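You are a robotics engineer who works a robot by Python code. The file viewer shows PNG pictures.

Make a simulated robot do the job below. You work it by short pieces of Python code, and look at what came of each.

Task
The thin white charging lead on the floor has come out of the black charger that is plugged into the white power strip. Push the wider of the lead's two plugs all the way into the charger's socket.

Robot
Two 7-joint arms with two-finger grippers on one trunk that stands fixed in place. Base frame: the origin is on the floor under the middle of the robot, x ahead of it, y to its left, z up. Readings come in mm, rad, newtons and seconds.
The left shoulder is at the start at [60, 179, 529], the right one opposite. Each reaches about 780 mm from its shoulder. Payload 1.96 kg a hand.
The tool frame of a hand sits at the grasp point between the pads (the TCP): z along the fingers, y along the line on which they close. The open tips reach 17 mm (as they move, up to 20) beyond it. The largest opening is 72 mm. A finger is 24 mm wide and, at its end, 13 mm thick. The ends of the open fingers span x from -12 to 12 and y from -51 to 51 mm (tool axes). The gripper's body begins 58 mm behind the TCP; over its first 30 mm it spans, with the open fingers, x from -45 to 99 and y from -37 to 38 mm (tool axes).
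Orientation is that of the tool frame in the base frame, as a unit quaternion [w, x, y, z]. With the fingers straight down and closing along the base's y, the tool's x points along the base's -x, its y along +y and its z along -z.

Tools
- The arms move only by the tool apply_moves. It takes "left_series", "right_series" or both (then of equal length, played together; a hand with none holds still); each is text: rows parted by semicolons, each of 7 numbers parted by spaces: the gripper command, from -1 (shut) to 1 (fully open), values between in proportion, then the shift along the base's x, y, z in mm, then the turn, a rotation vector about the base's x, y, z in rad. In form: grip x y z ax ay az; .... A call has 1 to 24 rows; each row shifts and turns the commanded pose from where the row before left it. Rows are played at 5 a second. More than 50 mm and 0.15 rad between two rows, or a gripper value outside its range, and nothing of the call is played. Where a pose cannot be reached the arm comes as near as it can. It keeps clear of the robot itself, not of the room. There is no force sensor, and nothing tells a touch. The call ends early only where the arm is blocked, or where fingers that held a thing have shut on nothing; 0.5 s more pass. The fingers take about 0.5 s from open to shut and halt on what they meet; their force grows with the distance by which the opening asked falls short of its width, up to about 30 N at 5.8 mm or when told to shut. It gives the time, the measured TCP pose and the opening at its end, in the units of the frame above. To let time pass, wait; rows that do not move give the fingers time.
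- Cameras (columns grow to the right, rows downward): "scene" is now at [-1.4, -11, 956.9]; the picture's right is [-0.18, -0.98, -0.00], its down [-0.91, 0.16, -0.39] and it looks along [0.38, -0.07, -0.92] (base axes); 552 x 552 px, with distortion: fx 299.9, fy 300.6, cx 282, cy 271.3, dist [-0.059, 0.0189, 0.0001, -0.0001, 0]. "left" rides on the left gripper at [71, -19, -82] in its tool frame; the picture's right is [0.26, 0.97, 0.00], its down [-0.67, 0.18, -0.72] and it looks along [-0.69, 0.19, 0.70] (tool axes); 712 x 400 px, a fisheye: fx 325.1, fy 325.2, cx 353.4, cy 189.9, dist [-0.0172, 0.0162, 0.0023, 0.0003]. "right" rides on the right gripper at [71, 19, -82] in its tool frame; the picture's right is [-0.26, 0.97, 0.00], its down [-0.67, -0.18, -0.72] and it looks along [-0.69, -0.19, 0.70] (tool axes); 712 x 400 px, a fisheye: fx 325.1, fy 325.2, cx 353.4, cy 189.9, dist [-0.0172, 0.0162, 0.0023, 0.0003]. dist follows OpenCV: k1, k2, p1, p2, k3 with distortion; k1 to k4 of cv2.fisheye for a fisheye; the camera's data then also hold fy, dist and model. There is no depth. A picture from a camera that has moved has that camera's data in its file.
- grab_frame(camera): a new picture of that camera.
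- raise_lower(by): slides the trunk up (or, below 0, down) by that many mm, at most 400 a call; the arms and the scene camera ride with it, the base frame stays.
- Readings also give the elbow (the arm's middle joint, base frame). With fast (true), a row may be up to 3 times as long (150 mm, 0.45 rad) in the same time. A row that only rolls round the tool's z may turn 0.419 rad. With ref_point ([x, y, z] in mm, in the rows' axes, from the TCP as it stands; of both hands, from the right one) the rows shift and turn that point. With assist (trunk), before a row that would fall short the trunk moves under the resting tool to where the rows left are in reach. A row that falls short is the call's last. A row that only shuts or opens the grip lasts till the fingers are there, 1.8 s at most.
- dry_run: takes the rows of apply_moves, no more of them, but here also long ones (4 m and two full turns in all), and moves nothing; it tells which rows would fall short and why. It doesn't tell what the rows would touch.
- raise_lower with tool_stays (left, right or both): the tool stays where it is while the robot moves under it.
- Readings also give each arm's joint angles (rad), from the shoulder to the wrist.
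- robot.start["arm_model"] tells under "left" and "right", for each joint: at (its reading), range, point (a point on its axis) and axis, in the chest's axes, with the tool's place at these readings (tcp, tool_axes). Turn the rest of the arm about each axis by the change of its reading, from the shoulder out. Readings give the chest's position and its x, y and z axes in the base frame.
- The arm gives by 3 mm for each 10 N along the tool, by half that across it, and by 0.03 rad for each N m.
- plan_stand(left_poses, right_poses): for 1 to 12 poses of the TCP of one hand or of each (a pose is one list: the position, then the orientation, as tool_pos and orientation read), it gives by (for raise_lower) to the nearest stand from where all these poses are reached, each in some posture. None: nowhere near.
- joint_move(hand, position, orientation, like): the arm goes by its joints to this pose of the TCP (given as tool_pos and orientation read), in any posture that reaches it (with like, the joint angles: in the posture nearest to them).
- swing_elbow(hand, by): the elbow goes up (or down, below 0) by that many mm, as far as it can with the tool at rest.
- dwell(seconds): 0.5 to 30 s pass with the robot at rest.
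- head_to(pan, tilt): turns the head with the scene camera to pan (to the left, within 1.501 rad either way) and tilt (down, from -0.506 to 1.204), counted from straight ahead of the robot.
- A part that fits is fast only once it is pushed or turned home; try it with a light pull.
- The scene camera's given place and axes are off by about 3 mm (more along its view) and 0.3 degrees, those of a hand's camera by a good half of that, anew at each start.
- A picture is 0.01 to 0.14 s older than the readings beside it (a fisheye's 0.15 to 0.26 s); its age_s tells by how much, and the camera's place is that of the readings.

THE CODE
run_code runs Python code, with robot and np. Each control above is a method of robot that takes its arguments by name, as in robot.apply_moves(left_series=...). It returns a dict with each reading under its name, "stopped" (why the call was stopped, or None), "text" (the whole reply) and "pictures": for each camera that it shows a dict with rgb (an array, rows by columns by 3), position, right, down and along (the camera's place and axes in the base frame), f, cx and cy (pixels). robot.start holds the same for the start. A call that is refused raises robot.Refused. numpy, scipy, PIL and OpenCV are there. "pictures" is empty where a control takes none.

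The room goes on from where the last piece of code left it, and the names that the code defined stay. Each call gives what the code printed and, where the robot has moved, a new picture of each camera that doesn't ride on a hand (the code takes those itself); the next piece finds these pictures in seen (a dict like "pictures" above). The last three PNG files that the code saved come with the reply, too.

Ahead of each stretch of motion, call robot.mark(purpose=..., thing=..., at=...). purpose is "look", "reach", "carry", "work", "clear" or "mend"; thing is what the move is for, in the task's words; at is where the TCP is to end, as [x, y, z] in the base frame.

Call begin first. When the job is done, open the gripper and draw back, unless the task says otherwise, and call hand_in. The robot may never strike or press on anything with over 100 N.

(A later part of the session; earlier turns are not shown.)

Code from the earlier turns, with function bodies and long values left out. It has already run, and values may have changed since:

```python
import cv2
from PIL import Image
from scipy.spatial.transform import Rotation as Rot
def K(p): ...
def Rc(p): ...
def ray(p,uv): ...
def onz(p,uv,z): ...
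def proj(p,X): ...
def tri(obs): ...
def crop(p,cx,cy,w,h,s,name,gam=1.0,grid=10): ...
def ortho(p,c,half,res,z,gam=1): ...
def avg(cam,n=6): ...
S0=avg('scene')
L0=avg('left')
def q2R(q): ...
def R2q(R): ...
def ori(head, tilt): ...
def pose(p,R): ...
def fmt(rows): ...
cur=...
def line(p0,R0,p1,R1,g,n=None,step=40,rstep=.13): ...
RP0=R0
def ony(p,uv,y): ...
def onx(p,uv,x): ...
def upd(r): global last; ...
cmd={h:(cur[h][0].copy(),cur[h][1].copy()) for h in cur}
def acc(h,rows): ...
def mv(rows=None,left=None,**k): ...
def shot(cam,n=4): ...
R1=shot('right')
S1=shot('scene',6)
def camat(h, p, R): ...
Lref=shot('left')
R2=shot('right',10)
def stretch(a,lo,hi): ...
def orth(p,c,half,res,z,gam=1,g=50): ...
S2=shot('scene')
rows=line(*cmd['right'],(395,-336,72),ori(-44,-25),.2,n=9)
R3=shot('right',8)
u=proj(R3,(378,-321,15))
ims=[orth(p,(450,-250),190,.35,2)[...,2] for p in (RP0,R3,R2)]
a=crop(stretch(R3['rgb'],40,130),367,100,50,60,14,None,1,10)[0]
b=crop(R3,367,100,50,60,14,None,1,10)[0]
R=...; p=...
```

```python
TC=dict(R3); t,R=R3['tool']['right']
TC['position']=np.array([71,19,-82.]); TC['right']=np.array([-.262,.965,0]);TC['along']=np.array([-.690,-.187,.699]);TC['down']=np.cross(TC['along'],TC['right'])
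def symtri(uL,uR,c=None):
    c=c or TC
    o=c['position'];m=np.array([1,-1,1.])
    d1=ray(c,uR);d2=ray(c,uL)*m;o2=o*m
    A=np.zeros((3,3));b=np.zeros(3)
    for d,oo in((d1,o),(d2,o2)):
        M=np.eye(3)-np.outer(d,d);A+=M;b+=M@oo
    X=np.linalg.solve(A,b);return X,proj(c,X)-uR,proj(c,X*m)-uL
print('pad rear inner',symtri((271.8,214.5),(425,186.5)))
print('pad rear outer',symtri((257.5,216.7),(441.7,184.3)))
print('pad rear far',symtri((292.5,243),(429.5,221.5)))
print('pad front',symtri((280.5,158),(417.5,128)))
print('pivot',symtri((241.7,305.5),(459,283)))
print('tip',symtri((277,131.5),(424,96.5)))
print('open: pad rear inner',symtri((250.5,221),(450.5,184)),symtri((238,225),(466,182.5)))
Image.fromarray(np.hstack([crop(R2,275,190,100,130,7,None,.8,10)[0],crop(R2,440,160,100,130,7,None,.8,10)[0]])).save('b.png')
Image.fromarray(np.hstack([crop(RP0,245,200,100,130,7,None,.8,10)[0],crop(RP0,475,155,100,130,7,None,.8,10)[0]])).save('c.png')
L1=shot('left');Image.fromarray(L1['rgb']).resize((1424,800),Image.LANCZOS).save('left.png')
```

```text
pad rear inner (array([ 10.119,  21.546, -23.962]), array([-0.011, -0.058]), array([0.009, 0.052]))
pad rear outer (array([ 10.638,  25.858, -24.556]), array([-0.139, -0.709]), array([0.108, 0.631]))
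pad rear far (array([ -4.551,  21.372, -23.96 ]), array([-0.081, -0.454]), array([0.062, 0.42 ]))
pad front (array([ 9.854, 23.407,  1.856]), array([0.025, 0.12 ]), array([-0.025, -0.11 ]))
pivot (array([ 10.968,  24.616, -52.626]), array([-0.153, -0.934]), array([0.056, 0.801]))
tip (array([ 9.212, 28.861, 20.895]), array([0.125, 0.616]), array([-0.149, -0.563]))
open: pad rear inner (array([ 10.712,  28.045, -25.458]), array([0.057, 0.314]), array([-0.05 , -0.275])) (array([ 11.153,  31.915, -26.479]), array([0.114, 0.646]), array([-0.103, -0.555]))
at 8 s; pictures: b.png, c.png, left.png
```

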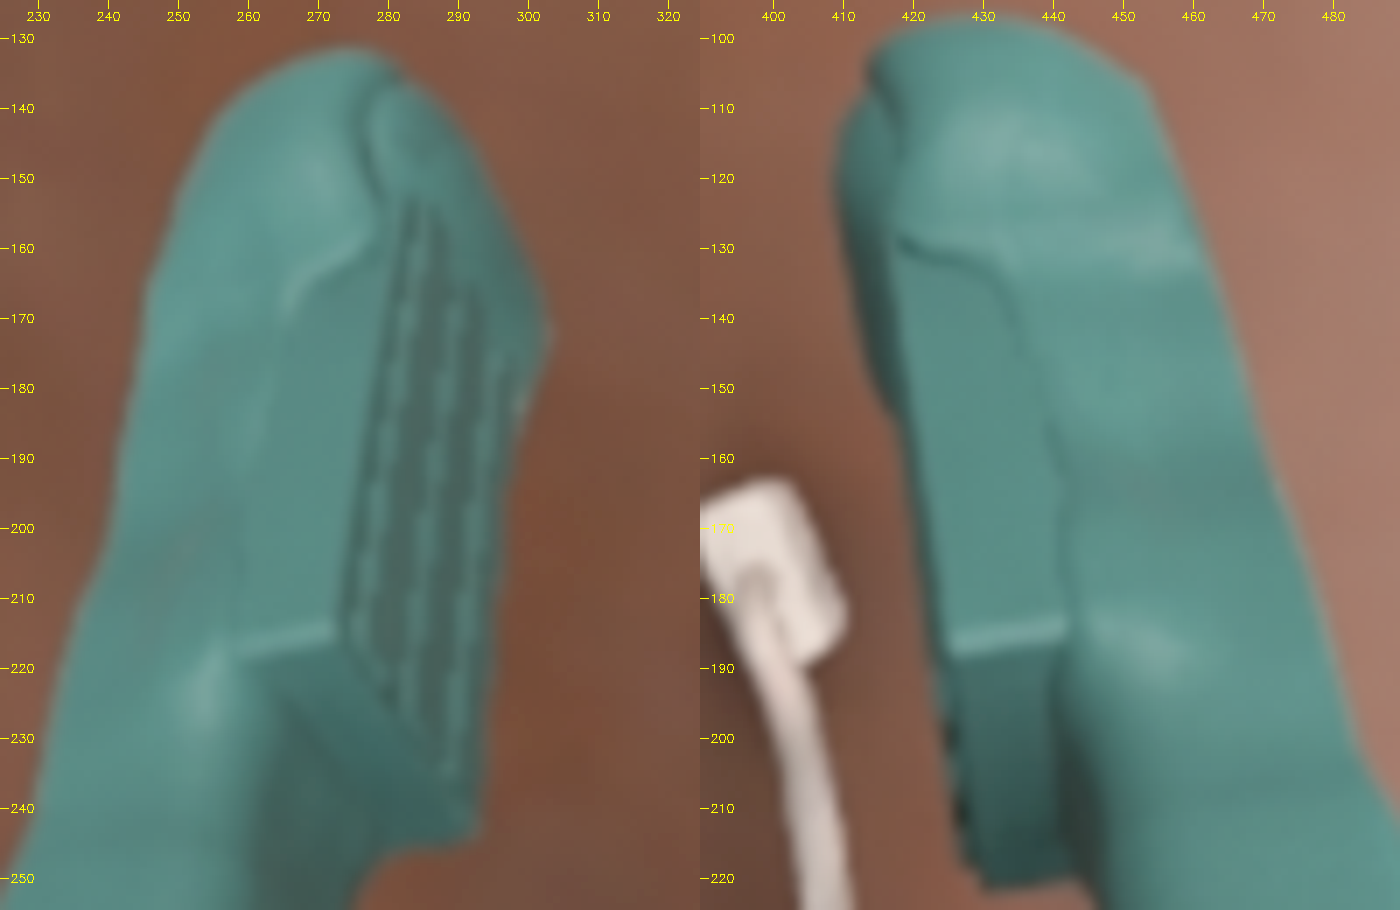

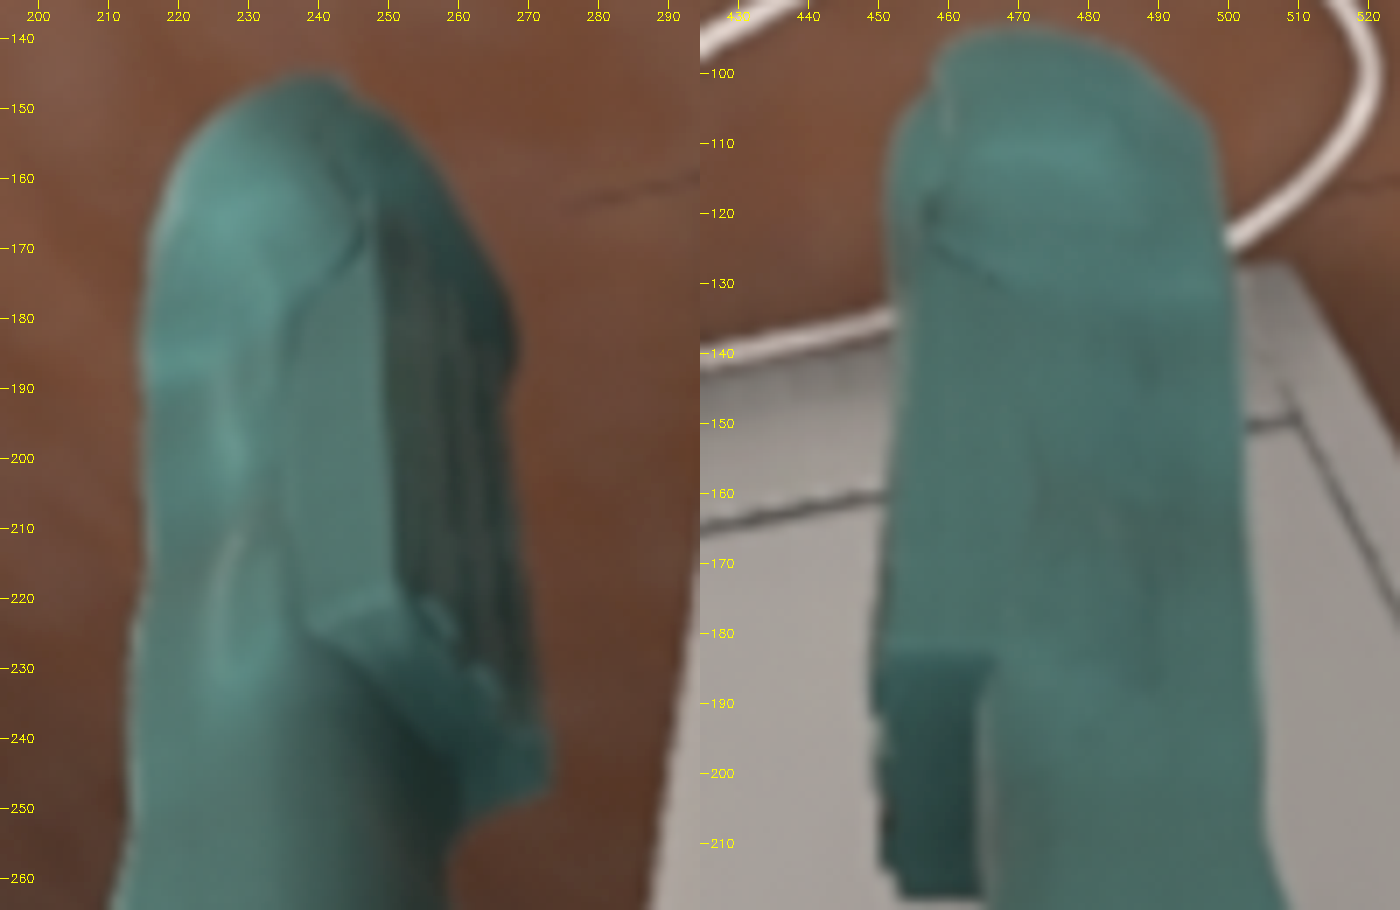

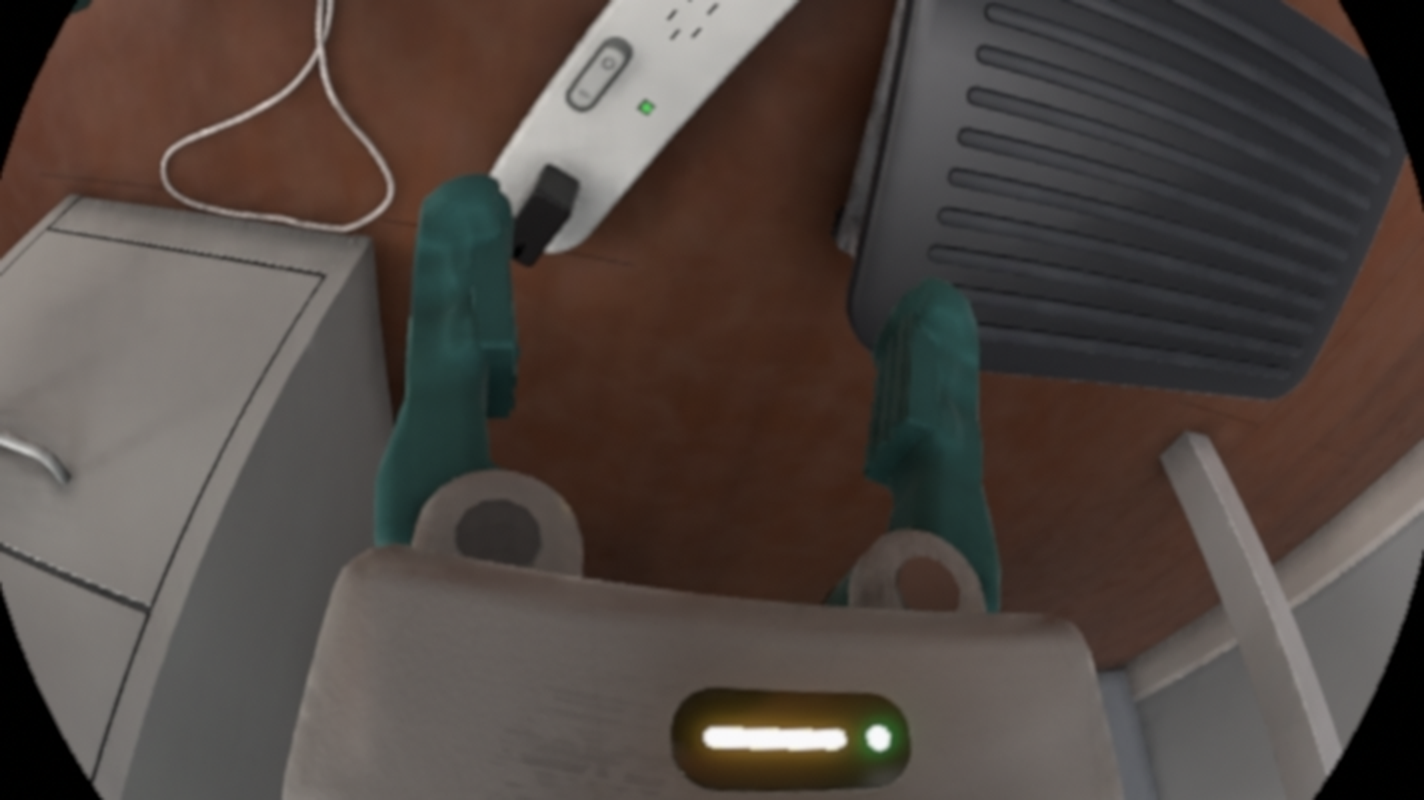

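```python
from scipy.optimize import least_squares
from scipy.ndimage import map_coordinates, gaussian_filter
from scipy.interpolate import splprep,splev
def adj(p,v):
    c=dict(p); T=Rot.from_rotvec(v[3:6]).as_matrix()
    c['position']=np.array(p['position'])+v[:3]
    for k in ('right','down','along'): c[k]=T@np.array(p[k])
    return c
for z in (16,18,20,22,24,28):
    print(z,'R3',onz(R3,(358.5,104.3),z),onz(R3,(371.3,101),z),onz(R3,(379,123.5),z),'R2',onz(R2,(388.5,167.8),z),onz(R2,(399.5,163.2),z),onz(R2,(408.3,186.7),z))
for z in (0,3,6,9,12): print(z,onz(R3,(359.2,90.8),z),onz(R3,(370.8,87.7),z))
# cable centre line (floor part) seeded from the overlay, snapped in each view
seed=np.array([(320,480),(305,410),(275,355),(225,295),(185,235),(177,180),(210,128),(265,92),(350,72),(500,76),(620,73),(720,84),(775,115),(790,155),(765,205),(700,243),(600,287),(500,335),(410,380),(350,435)],float)
W=np.c_[640-(seed[:,1]+.5)*.35,-60-(seed[:,0]+.5)*.35]
tck,_=splprep(W.T,s=20); C=np.array(splev(np.linspace(0,1,80),tck)).T; C=np.c_[C,np.full(len(C),1.7)]
def snap(p,C,rng=14):
    uv=proj(p,C); t=np.gradient(uv,axis=0); t/=np.linalg.norm(t,axis=1)[:,None]; n=np.c_[-t[:,1],t[:,0]]
    im=p['rgb'].astype(float); out=[]
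    s=np.arange(-rng,rng+.01,.25)
    for i in range(len(C)):
        q=uv[i]+s[:,None]*n[i]
        if q.min()<2 or q[:,0].max()>im.shape[1]-3 or q[:,1].max()>im.shape[0]-3: continue
        v=[map_coordinates(im[...,k],[q[:,1],q[:,0]],order=1) for k in range(3)]
        b=v[2];j=b.argmax()
        if not(v[0][0]>1.35*v[2][0] and v[0][-1]>1.35*v[2][-1]): continue
        lo=max(b[0],b[-1])
        if b[j]<lo+35 or v[0][j]<b[j]: continue
        w=np.clip(b-(lo+b[j])/2,0,None); idx=np.nonzero(w)[0]
        if idx[-1]-idx[0]+1!=len(idx): continue
        out.append((i,uv[i]+n[i]*(w*s).sum()/w.sum(),n[i]))
    return out
views={'S0':S0,'L0':L0,'RP0':RP0,'R1':R1,'R2':R2,'R3':R3}
obs={k:snap(p,C,{'S0':4,'L0':7,'RP0':7,'R1':9}.get(k,16)) for k,p in views.items()}
print({k:len(v) for k,v in obs.items()})
T_=np.gradient(C,axis=0);N_=np.c_[-T_[:,1],T_[:,0],0*T_[:,0]];N_/=np.linalg.norm(N_,axis=1)[:,None]
pts={'c1':{'R2':(388.5,167.8),'R3':(358.5,104.3)},'c2':{'R2':(399.5,163.2),'R3':(371.3,101)},'c3':{'R2':(408.3,186.7),'R3':(379,123.5)},
'sock':{'S0':(253.8,223.4),'L0':(259.3,124.7),'RP0':(601.8,108)},'led':{'S0':(242.8,253),'L0':(322.7,53.3),'RP0':(625.8,37.5),'R3':(176.3,315.3)}}
X0=np.array([tri([(views[k],u) for k,u in o.items()])[0] for o in pts.values()])
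names=list(views)
def res(x):
    V={k:adj(views[k],x[6*i:6*i+6]) for i,k in enumerate(names)}
    o=6*len(names); d=x[o:o+len(C)]; X=x[o+len(C):].reshape(-1,3); CC=C+N_*d[:,None]
    r=[]
    for i,k in enumerate(names):
        r+=list(x[6*i:6*i+3]/(3 if k=='S0' else 2))+list(x[6*i+3:6*i+6]/.006)
        uv=proj(V[k],CC)
        r+=[(uv[j]-q)@n/.4 for j,q,n in obs[k]]
    for j,ob in enumerate(pts.values()):
        for k,u in ob.items(): r+=list((proj(V[k],X[j])-u)/.5)
    r+=list(d/10)
    return np.array(r)
x0=np.r_[np.zeros(6*len(names)+len(C)),X0.ravel()]
sol=least_squares(res,x0,loss='soft_l1',x_scale='jac',max_nfev=40)
for i,k in enumerate(names): print(k,sol.x[6*i:6*i+3],np.degrees(sol.x[6*i+3:6*i+6]))
print(sol.x[6*len(names)+len(C):].reshape(-1,3),np.sqrt(np.mean(sol.fun**2)))
```

```text
16 R3 [ 382.376 -320.683   16.   ] [ 377.51  -325.417   16.   ] [ 366.971 -314.653   16.   ] R2 [ 381.684 -324.399   16.   ] [ 376.826 -329.385   16.   ] [ 366.822 -319.016   16.   ]
18 R3 [ 383.    -321.833   18.   ] [ 378.203 -326.499   18.   ] [ 367.815 -315.889   18.   ] R2 [ 381.42  -324.578   18.   ] [ 376.614 -329.511   18.   ] [ 366.717 -319.253   18.   ]
20 R3 [ 383.624 -322.983   20.   ] [ 378.896 -327.582   20.   ] [ 368.658 -317.125   20.   ] R2 [ 381.155 -324.758   20.   ] [ 376.402 -329.637   20.   ] [ 366.613 -319.491   20.   ]
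22 R3 [ 384.247 -324.133   22.   ] [ 379.59  -328.664   22.   ] [ 369.502 -318.361   22.   ] R2 [ 380.891 -324.938   22.   ] [ 376.189 -329.763   22.   ] [ 366.508 -319.728   22.   ]
24 R3 [ 384.871 -325.284   24.   ] [ 380.283 -329.747   24.   ] [ 370.345 -319.597   24.   ] R2 [ 380.627 -325.117   24.   ] [ 375.977 -329.889   24.   ] [ 366.403 -319.966   24.   ]
28 R3 [ 386.119 -327.584   28.   ] [ 381.669 -331.912   28.   ] [ 372.032 -322.069   28.   ] R2 [ 380.098 -325.476   28.   ] [ 375.553 -330.141   28.   ] [ 366.194 -320.441   28.   ]
0 [ 381.159 -319.715   -0.   ] [ 376.404 -324.391    0.   ]
3 [ 382.023 -321.282    3.   ] [ 377.359 -325.868    3.   ]
6 [ 382.886 -322.849    6.   ] [ 378.313 -327.345    6.   ]
9 [ 383.749 -324.416    9.   ] [ 379.268 -328.822    9.   ]
12 [ 384.612 -325.983   12.   ] [ 380.222 -330.299   12.   ]
{'S0': 52, 'L0': 53, 'RP0': 53, 'R1': 29, 'R2': 47, 'R3': 40}
S0 [-1.259  1.03   1.047] [ 0.201  0.042 -0.323]
L0 [-2.934  3.277 -1.663] [ 0.377 -0.86  -0.485]
RP0 [ 0.59  -0.005 -2.598] [0.307 0.089 0.045]
R1 [ 0.198 -0.184 -1.832] [0.106 0.234 0.185]
R2 [ 2.083 -2.582 -1.896] [ 1.725 -0.206 -1.045]
R3 [ 0.612 -1.072  0.956] [-1.1   -2.185  0.277]
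[[ 385.995 -320.81     6.61 ]
 [ 380.878 -325.875    6.552]
 [ 370.388 -315.131    7.114]
 [ 560.124  -11.171   62.854]
 [ 469.057   44.593   30.506]] 0.7918264619539526
at 8 s; pictures: none, as the robot has not moved
```

```python
S3=shot('scene')
a=np.dstack([L0['rgb'][...,2],Lref['rgb'][...,2],L1['rgb'][...,2]])
crop(a,170,70,220,140,6,'a.png',.8,20)
a=np.dstack([S0['rgb'][...,2],S2['rgb'][...,2],S3['rgb'][...,2]])
crop(a,300,245,160,110,8,'b.png',.8,20)
for p in (S0,S1,S2,S3,L0,Lref,L1): print(p['position'],p['along'],p['right'])
Image.fromarray(np.hstack([orth(p,(520,-200),240,.7,0,.7) for p in (R2,R3)])).save('c.png')
```

```text
[ -1.4 -11.  956.9] [ 0.38  -0.067 -0.923] [-0.176 -0.984 -0.001]
[ -1.2 -10.4 956.9] [ 0.38  -0.068 -0.923] [-0.176 -0.984  0.   ]
[ -1.4 -10.3 956.6] [ 0.38  -0.068 -0.923] [-0.176 -0.984  0.   ]
[ -1.  -10.9 956.6] [ 0.379 -0.067 -0.923] [-0.176 -0.984 -0.   ]
[327.6  38.  374.2] [ 0.689  0.188 -0.7  ] [-0.263  0.965  0.   ]
[328.   37.9 374.5] [ 0.689  0.188 -0.7  ] [-0.263  0.965  0.001]
[328.   37.7 374.6] [ 0.689  0.188 -0.7  ] [-0.263  0.965  0.001]
at 8 s; pictures: a.png, b.png, c.png
```

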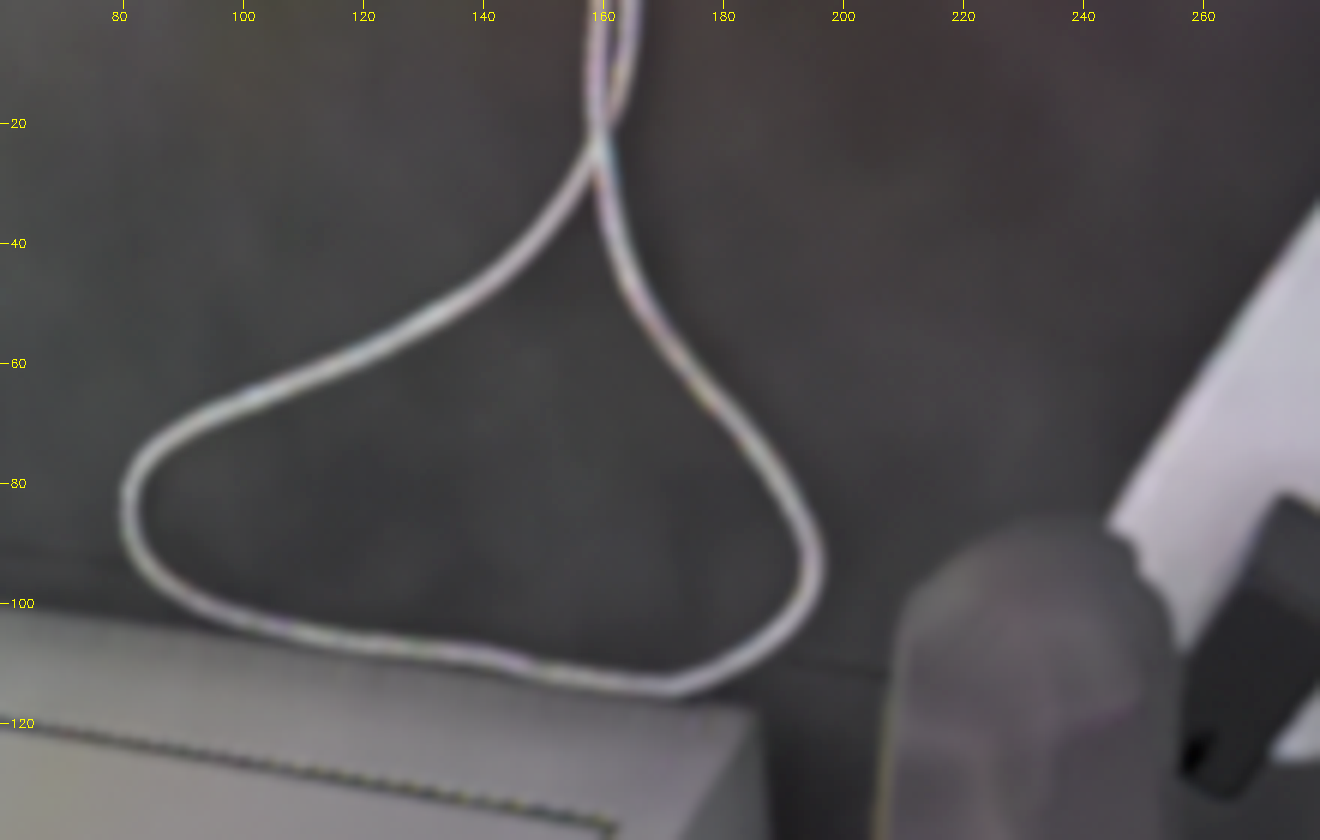

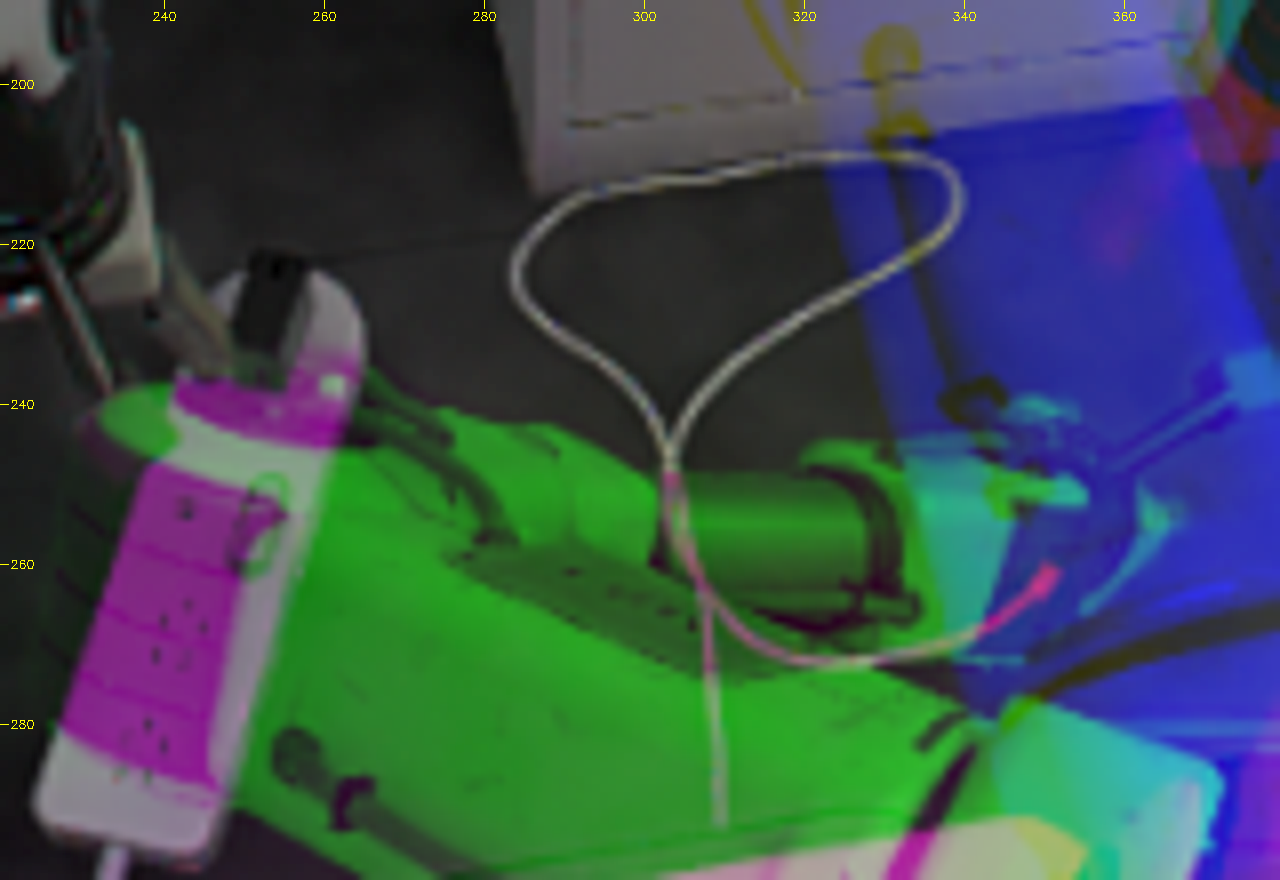

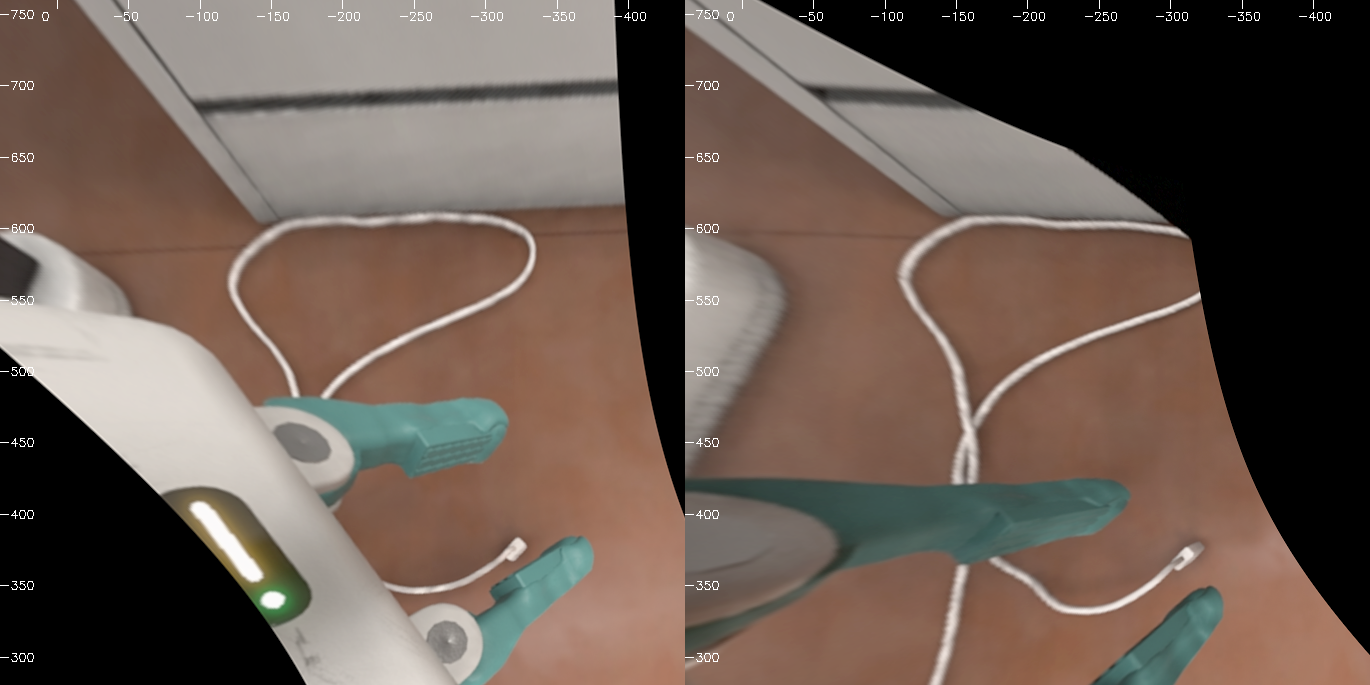

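```python
r=robot.grab_frame(camera='right');print(r['text'],r['pictures']['right']['age_s'])
upd(robot.dwell(seconds=.5))
R3b=shot('right',8)
print(R3['position'],R3b['position'],R3['along'],R3b['along'])
a=np.dstack([R3['rgb'][...,2],R3b['rgb'][...,2],R3b['rgb'][...,2]])
crop(a,356,200,700,390,2,'a.png',.8,50)
```

```text
taken 0.24
t 8.1 stopped None R [391.0, -332.2, 80.4] [-0.014, 0.912, -0.409, -0.019] 42.7 [-0.08, 1.459, -0.565, 1.618, -1.731, -0.611, -0.536] [330.9, -173.5, 531.8] chest [1.2, -0.8, 529.0]
[ 426.1 -401.3  156.2] [ 425.9 -401.3  156.1] [-0.336  0.667 -0.665] [-0.335  0.667 -0.666]
at 8 s; pictures: scene, a.png
```

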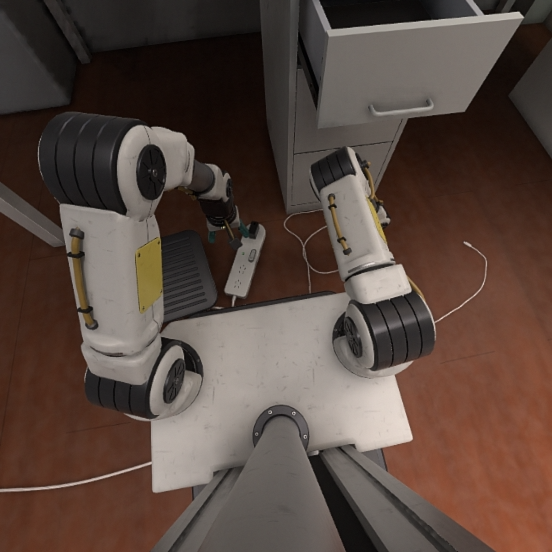

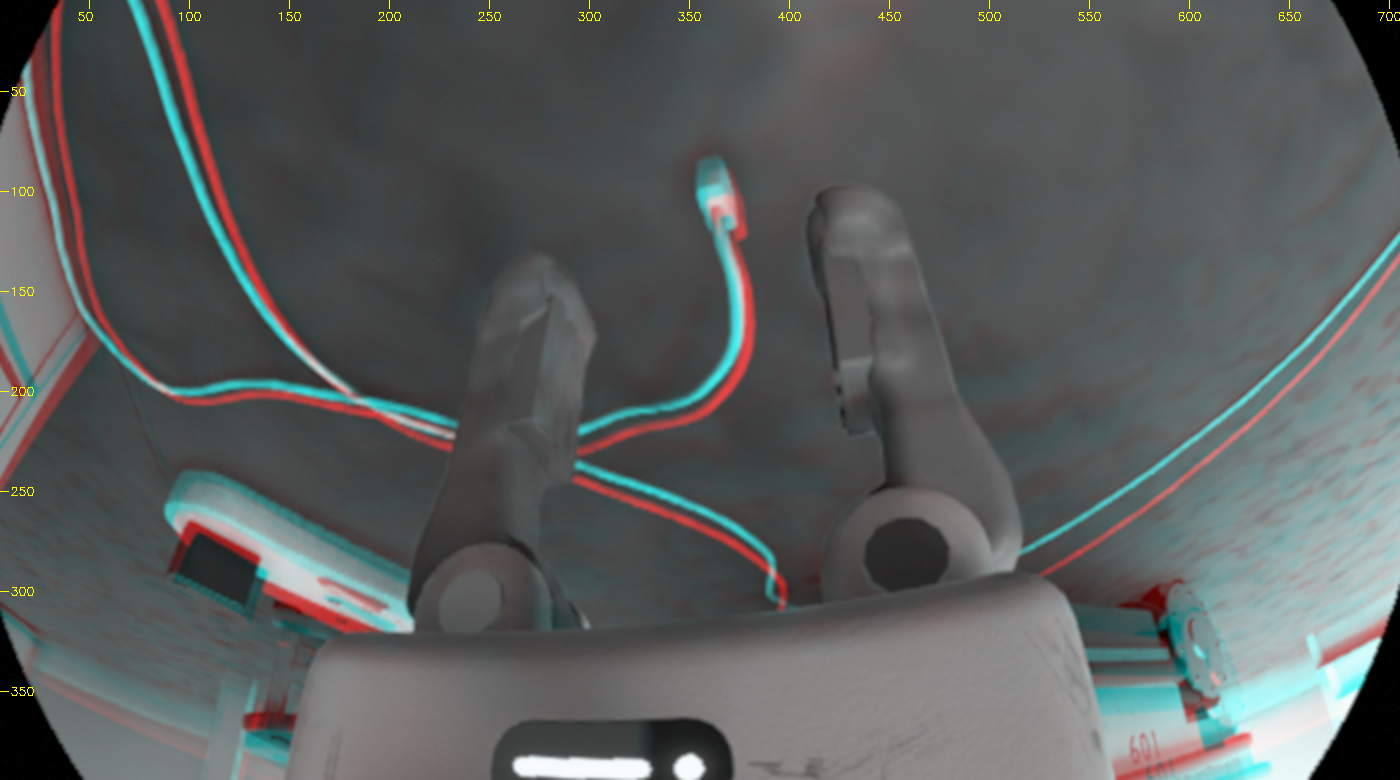

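```python
a=crop(stretch(R3b['rgb'],40,130),362,96,50,60,14,None,1,10)[0]
b=crop(R3b,362,96,50,60,14,None,1,10)[0]
Image.fromarray(np.hstack([a,b])).save('b.png')
ims=[orth(p,(450,-250),190,.35,2)[...,2] for p in (RP0,R3b,S0)]
Image.fromarray(np.dstack([stretch(ims[0],60,220),stretch(ims[1],60,220),stretch(ims[2],30,150)])).save('a.png')
```

```text
at 8 s; pictures: b.png, a.png
```

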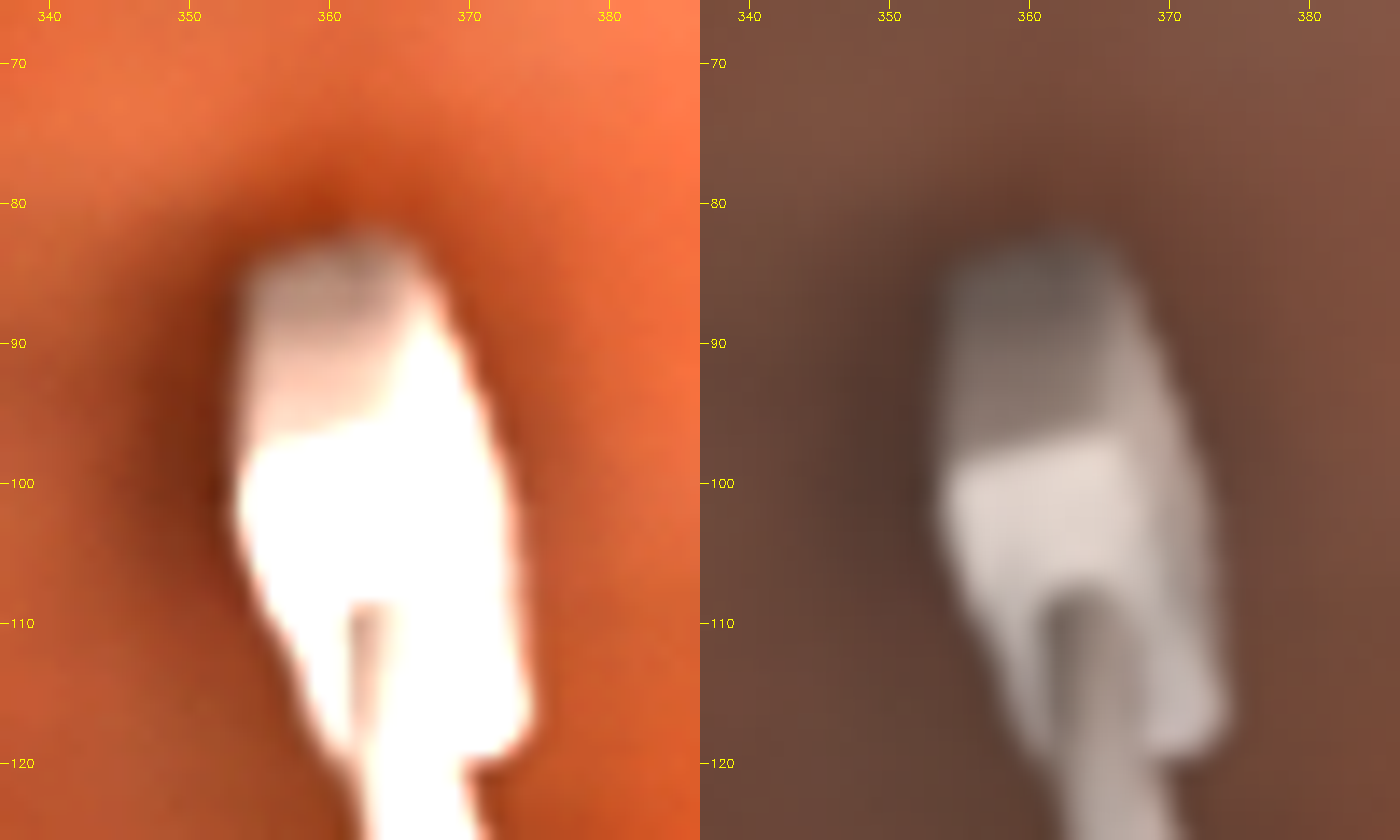

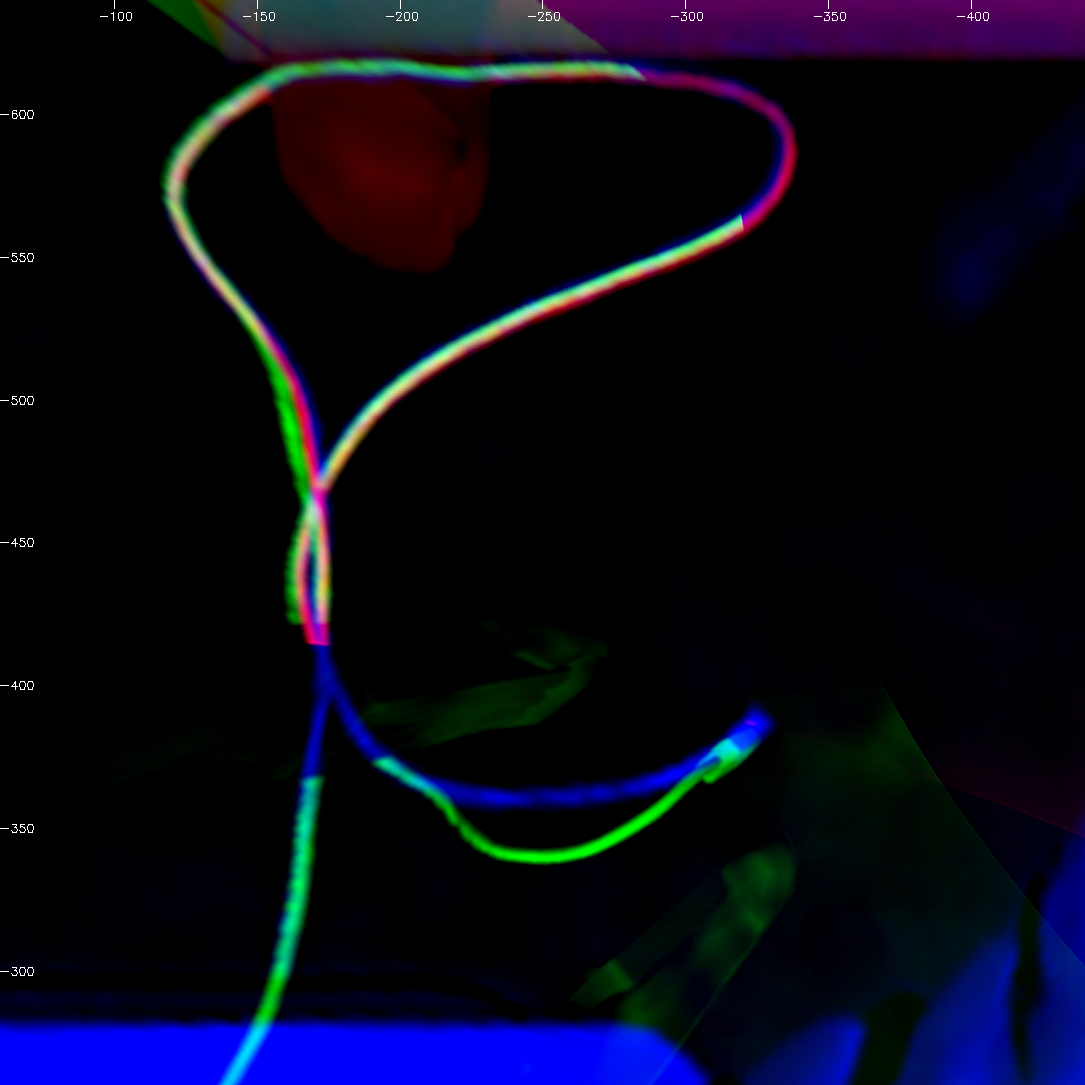

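```python
def lagcam(p,dp,rv,s):
    t,R=p['tool']['right']; T=Rot.from_rotvec(-s*np.array(rv)).as_matrix(); c=dict(p)
    c['position']=t-s*np.array(dp)+T@(p['position']-t)
    for k in ('right','down','along'): c[k]=T@p[k]
    return c
ra=line(np.array(robot.start['right_tool_pos']),q2R(robot.start['right_orientation']),(385,-324,70),ori(-42,45),0,n=19)[0]
rb=rows[0]
views={'S0':S0,'L0':L1,'RP0':RP0,'R2':lagcam(R2,ra[1:4],ra[4:],.3),'R3':lagcam(R3,rb[1:4],rb[4:],.3),'R3b':R3b}
Cq=C[10:]; Nq=N_[10:]
obs={k:snap(p,Cq,{'S0':4,'L0':7,'RP0':7}.get(k,12)) for k,p in views.items()}
pts={'c1':{'R2':(388.5,167.8),'R3':(358.5,104.3),'R3b':(353.5,99.2)},'c2':{'R2':(399.5,163.2),'R3':(371.3,101),'R3b':(366.3,96)},'c3':{'R2':(408.3,186.7),'R3':(379,123.5),'R3b':(374,118.3)},
'ctr':{'R2':(398.3,177.3),'R3':(368.8,114),'R3b':(363.9,108.9),'S0':(350.4,261.7)},
'sock':{'S0':(253.8,223.4),'L0':(259.3,124.7),'RP0':(601.8,108)},'led':{'S0':(242.8,253),'L0':(322.7,53.3),'RP0':(625.8,37.5)}}
X0=np.array([tri([(views[k],u) for k,u in o.items()])[0] for o in pts.values()]);print(X0)
names=list(views)
def getV(x):
    B=dict(views);B['R2']=lagcam(R2,ra[1:4],ra[4:],x[-1]);B['R3']=lagcam(R3,rb[1:4],rb[4:],x[-2])
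    return {k:adj(B[k],x[6*i:6*i+6]) for i,k in enumerate(names)}
def res(x):
    V=getV(x)
    o=6*len(names); d=x[o:o+len(Cq)]; X=x[o+len(Cq):-2].reshape(-1,3); CC=Cq+Nq*d[:,None]
    r=[]
    for i,k in enumerate(names):
        r+=list(x[6*i:6*i+3]/(3 if k=='S0' else 1.3))+list(x[6*i+3:6*i+6]/(.005 if k=='S0' else .003))
        uv=proj(V[k],CC)
        r+=[(uv[j]-q)@n/.4 for j,q,n in obs[k]]
    for j,ob in enumerate(pts.values()):
        for k,u in ob.items(): r+=list((proj(V[k],X[j])-u)/.5)
    r+=list(d/10)
    return np.array(r)
x0=np.r_[np.zeros(6*len(names)+len(Cq)),X0.ravel(),.3,.3]
sol=least_squares(res,x0,loss='soft_l1',x_scale='jac',max_nfev=40)
for i,k in enumerate(names): print(k,sol.x[6*i:6*i+3],np.degrees(sol.x[6*i+3:6*i+6]))
print(sol.x[6*len(names)+len(Cq):-2].reshape(-1,3),sol.x[-2:],np.sqrt(np.mean(sol.fun**2)))
V=getV(sol.x)
for z in (-3,0,3,6,9,12): print(z,onz(V['R3b'],(354.2,84.7),z),onz(V['R3b'],(365.5,81.7),z),onz(V['R2'],(402.5,163),z))
```

```text
[[ 383.865 -321.607   14.016]
 [ 378.821 -326.392   13.986]
 [ 368.607 -315.59    13.947]
 [ 377.273 -319.22    16.257]
 [ 559.194  -13.172   64.063]
 [ 469.338   41.166   29.907]]
S0 [-1.171  0.071  0.692] [-0.014  0.041 -0.126]
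L0 [0.823 0.607 0.419] [ 0.091 -0.114 -0.016]
RP0 [ 0.49   0.099 -1.407] [-0.114  0.016  0.108]
R2 [ 1.163  0.614 -0.795] [ 0.056 -0.002 -0.01 ]
R3 [-0.63  -0.465  0.589] [ 0.022 -0.018  0.094]
R3b [-1.605 -0.52   0.217] [-0.091  0.134  0.026]
[[ 383.588 -322.341   14.774]
 [ 378.645 -327.172   14.951]
 [ 368.513 -316.59    14.982]
 [ 376.113 -319.444   14.893]
 [ 559.941  -13.555   62.739]
 [ 470.185   41.599   26.916]] [0.505 0.221] 0.25542876560009803
-3 [ 382.483 -321.242   -3.   ] [ 377.783 -325.785   -3.   ] [ 378.703 -326.89    -3.   ]
0 [ 383.27 -322.76    0.  ] [ 378.659 -327.216    0.   ] [ 378.392 -327.094    0.   ]
3 [ 384.057 -324.277    3.   ] [ 379.535 -328.648    3.   ] [ 378.081 -327.298    3.   ]
6 [ 384.845 -325.794    6.   ] [ 380.41 -330.08    6.  ] [ 377.77  -327.502    6.   ]
9 [ 385.632 -327.312    9.   ] [ 381.286 -331.512    9.   ] [ 377.459 -327.706    9.   ]
12 [ 386.419 -328.829   12.   ] [ 382.162 -332.943   12.   ] [ 377.148 -327.909   12.   ]
at 8 s; pictures: none, as the robot has not moved
```

```python
print(onz(R3b,(363.9,108.9),14.9))
def gw(w): return w/36-1
Rg=ori(-46,0)
p0,R0_=cmd['right']
rows=line(p0,R0_,(377.5,-320,46),Rg,gw(26),n=2)+line(np.array((377.5,-320,46)),Rg,(376.5,-319.3,24),Rg,gw(26),n=3)
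print(robot.dry_run(right_series=fmt(rows))['text'])
robot.mark(purpose='reach',thing="the wider plug of the charging lead",at=[376.5,-319.3,21])
mv(rows); upd(robot.dwell(seconds=.5))
R4=shot('right',8)
Image.fromarray(R4['rgb']).resize((1424,800),Image.LANCZOS).save('right.png')
u=proj(R4,(376.3,-319.4,10));print(u);crop(R4,u[0],u[1],160,110,9,'a.png',.8)
```

```text
[ 378.143 -318.816   14.9  ]
every row is in reach
t 9.5 stopped None R [375.8, -320.4, 25.5] [-0.002, 0.92, -0.391, -0.003] 25.7 [-0.047, 1.588, -0.469, 1.539, -1.597, -0.478, -0.684] [329.0, -181.4, 492.7] chest [1.2, -0.7, 529.0]
t 10.0 stopped None R [375.7, -320.4, 25.1] [-0.002, 0.92, -0.391, -0.003] 25.7 [-0.045, 1.588, -0.469, 1.539, -1.595, -0.476, -0.684] [330.3, -185.2, 491.7] chest [1.2, -0.7, 529.0]
[351.193 141.382]
at 10 s; pictures: scene, right.png, a.png
```

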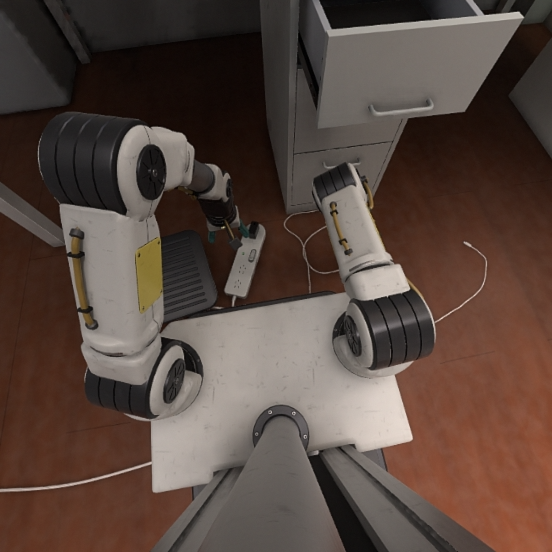

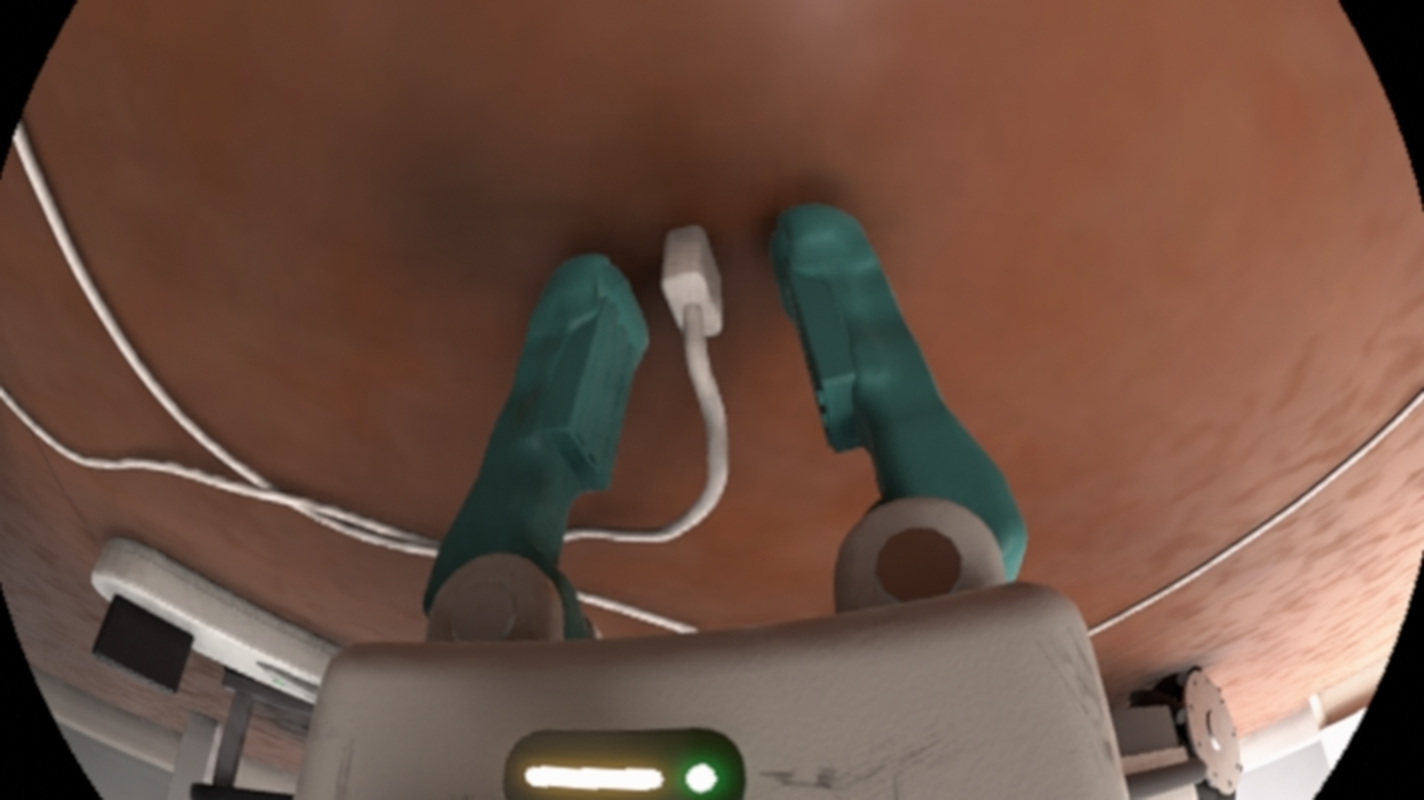

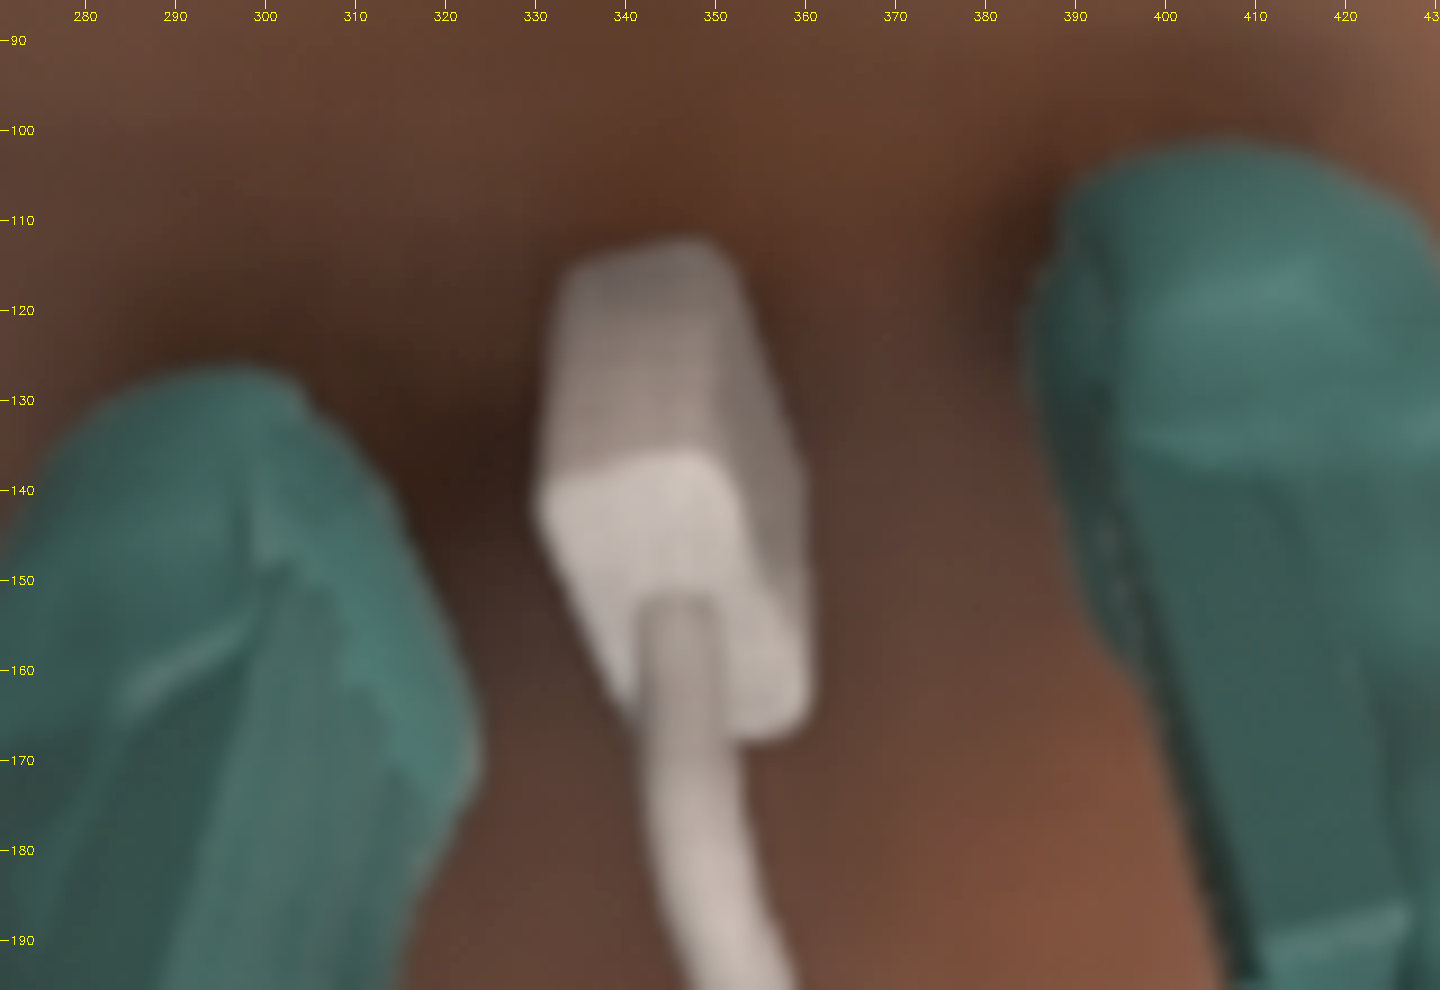

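```python
t,R=R4['tool']['right']; print('cam in tool',R.T@(R4['position']-t),R.T@R4['along'],R.T@R4['right'])
u4={'c1':(329.3,139),'c2':(349.8,134.5),'c3':(361.3,166.3),'b1':(333,115),'b2':(350.7,111)}
pts['b1']={'R3b':(354.2,84.7)};pts['b2']={'R3b':(365.5,81.7)}
for k,u in u4.items():
    z=14.9 if k[0]=='c' else 0
    X=onz(R4,u,z); print(k,X,'tool',R.T@(X-t), tri([(R4,u)]+[(V[n],q) for n,q in pts[k].items()])[0])
print(symtri((324,169),(394,158)),symtri((304,128.5),(389,106)),symtri((298.5,153),(396,133)))
```

```text
cam in tool [ 70.496  18.956 -81.527] [-0.692 -0.188  0.697] [-0.262  0.965  0.   ]
c1 [ 385.363 -320.      14.9  ] tool [ 6.491 -7.221 10.164] [ 384.194 -322.21    15.709]
c2 [ 379.958 -325.169   14.9  ] tool [ 6.46   0.258 10.154] [ 379.097 -326.979   15.562]
c3 [ 369.068 -314.128   14.9  ] tool [-9.046  0.436 10.264] [ 368.979 -316.554   16.022]
b1 [ 385.042 -320.652    0.   ] tool [ 6.842 -6.517 25.061] [ 390.714 -335.971   25.714]
b2 [ 379.901 -325.525    0.   ] tool [ 6.783  0.566 25.052] [ 385.787 -337.831   22.139]
(array([-6.062, 13.377,  9.307]), array([-0.366, -1.567]), array([0.267, 1.528])) (array([11.657, 15.728, 14.596]), array([0.28 , 1.432]), array([-0.365, -1.344])) (array([10.266, 16.384,  1.298]), array([-0.134, -0.606]), array([0.123, 0.573]))
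at 10 s; pictures: none, as the robot has not moved
```

```python
robot.mark(purpose='reach',thing="the wider plug of the charging lead",at=[376.6,-318.2,20.5])
mv([[gw(26),.9,2.2,-4.6,0,0,0],[gw(26),0,0,0,0,0,0],[-1,0,0,0,0,0,0]]); upd(robot.dwell(seconds=.5))
R5=shot('right',8)
crop(R5,351,141,160,110,9,'a.png',.8)
```

```text
t 11.3 stopped None R [374.8, -317.9, 21.3] [-0.004, 0.921, -0.39, 0.0] 7.7 [-0.042, 1.6, -0.459, 1.527, -1.578, -0.464, -0.7] [327.8, -180.3, 488.7] chest [1.2, -0.7, 529.0]
t 11.8 stopped None R [374.8, -317.9, 21.3] [-0.004, 0.92, -0.391, 0.0] 7.7 [-0.042, 1.6, -0.459, 1.527, -1.578, -0.464, -0.7] [327.0, -183.9, 489.5] chest [1.2, -0.7, 529.0]
at 12 s; pictures: scene, a.png
```

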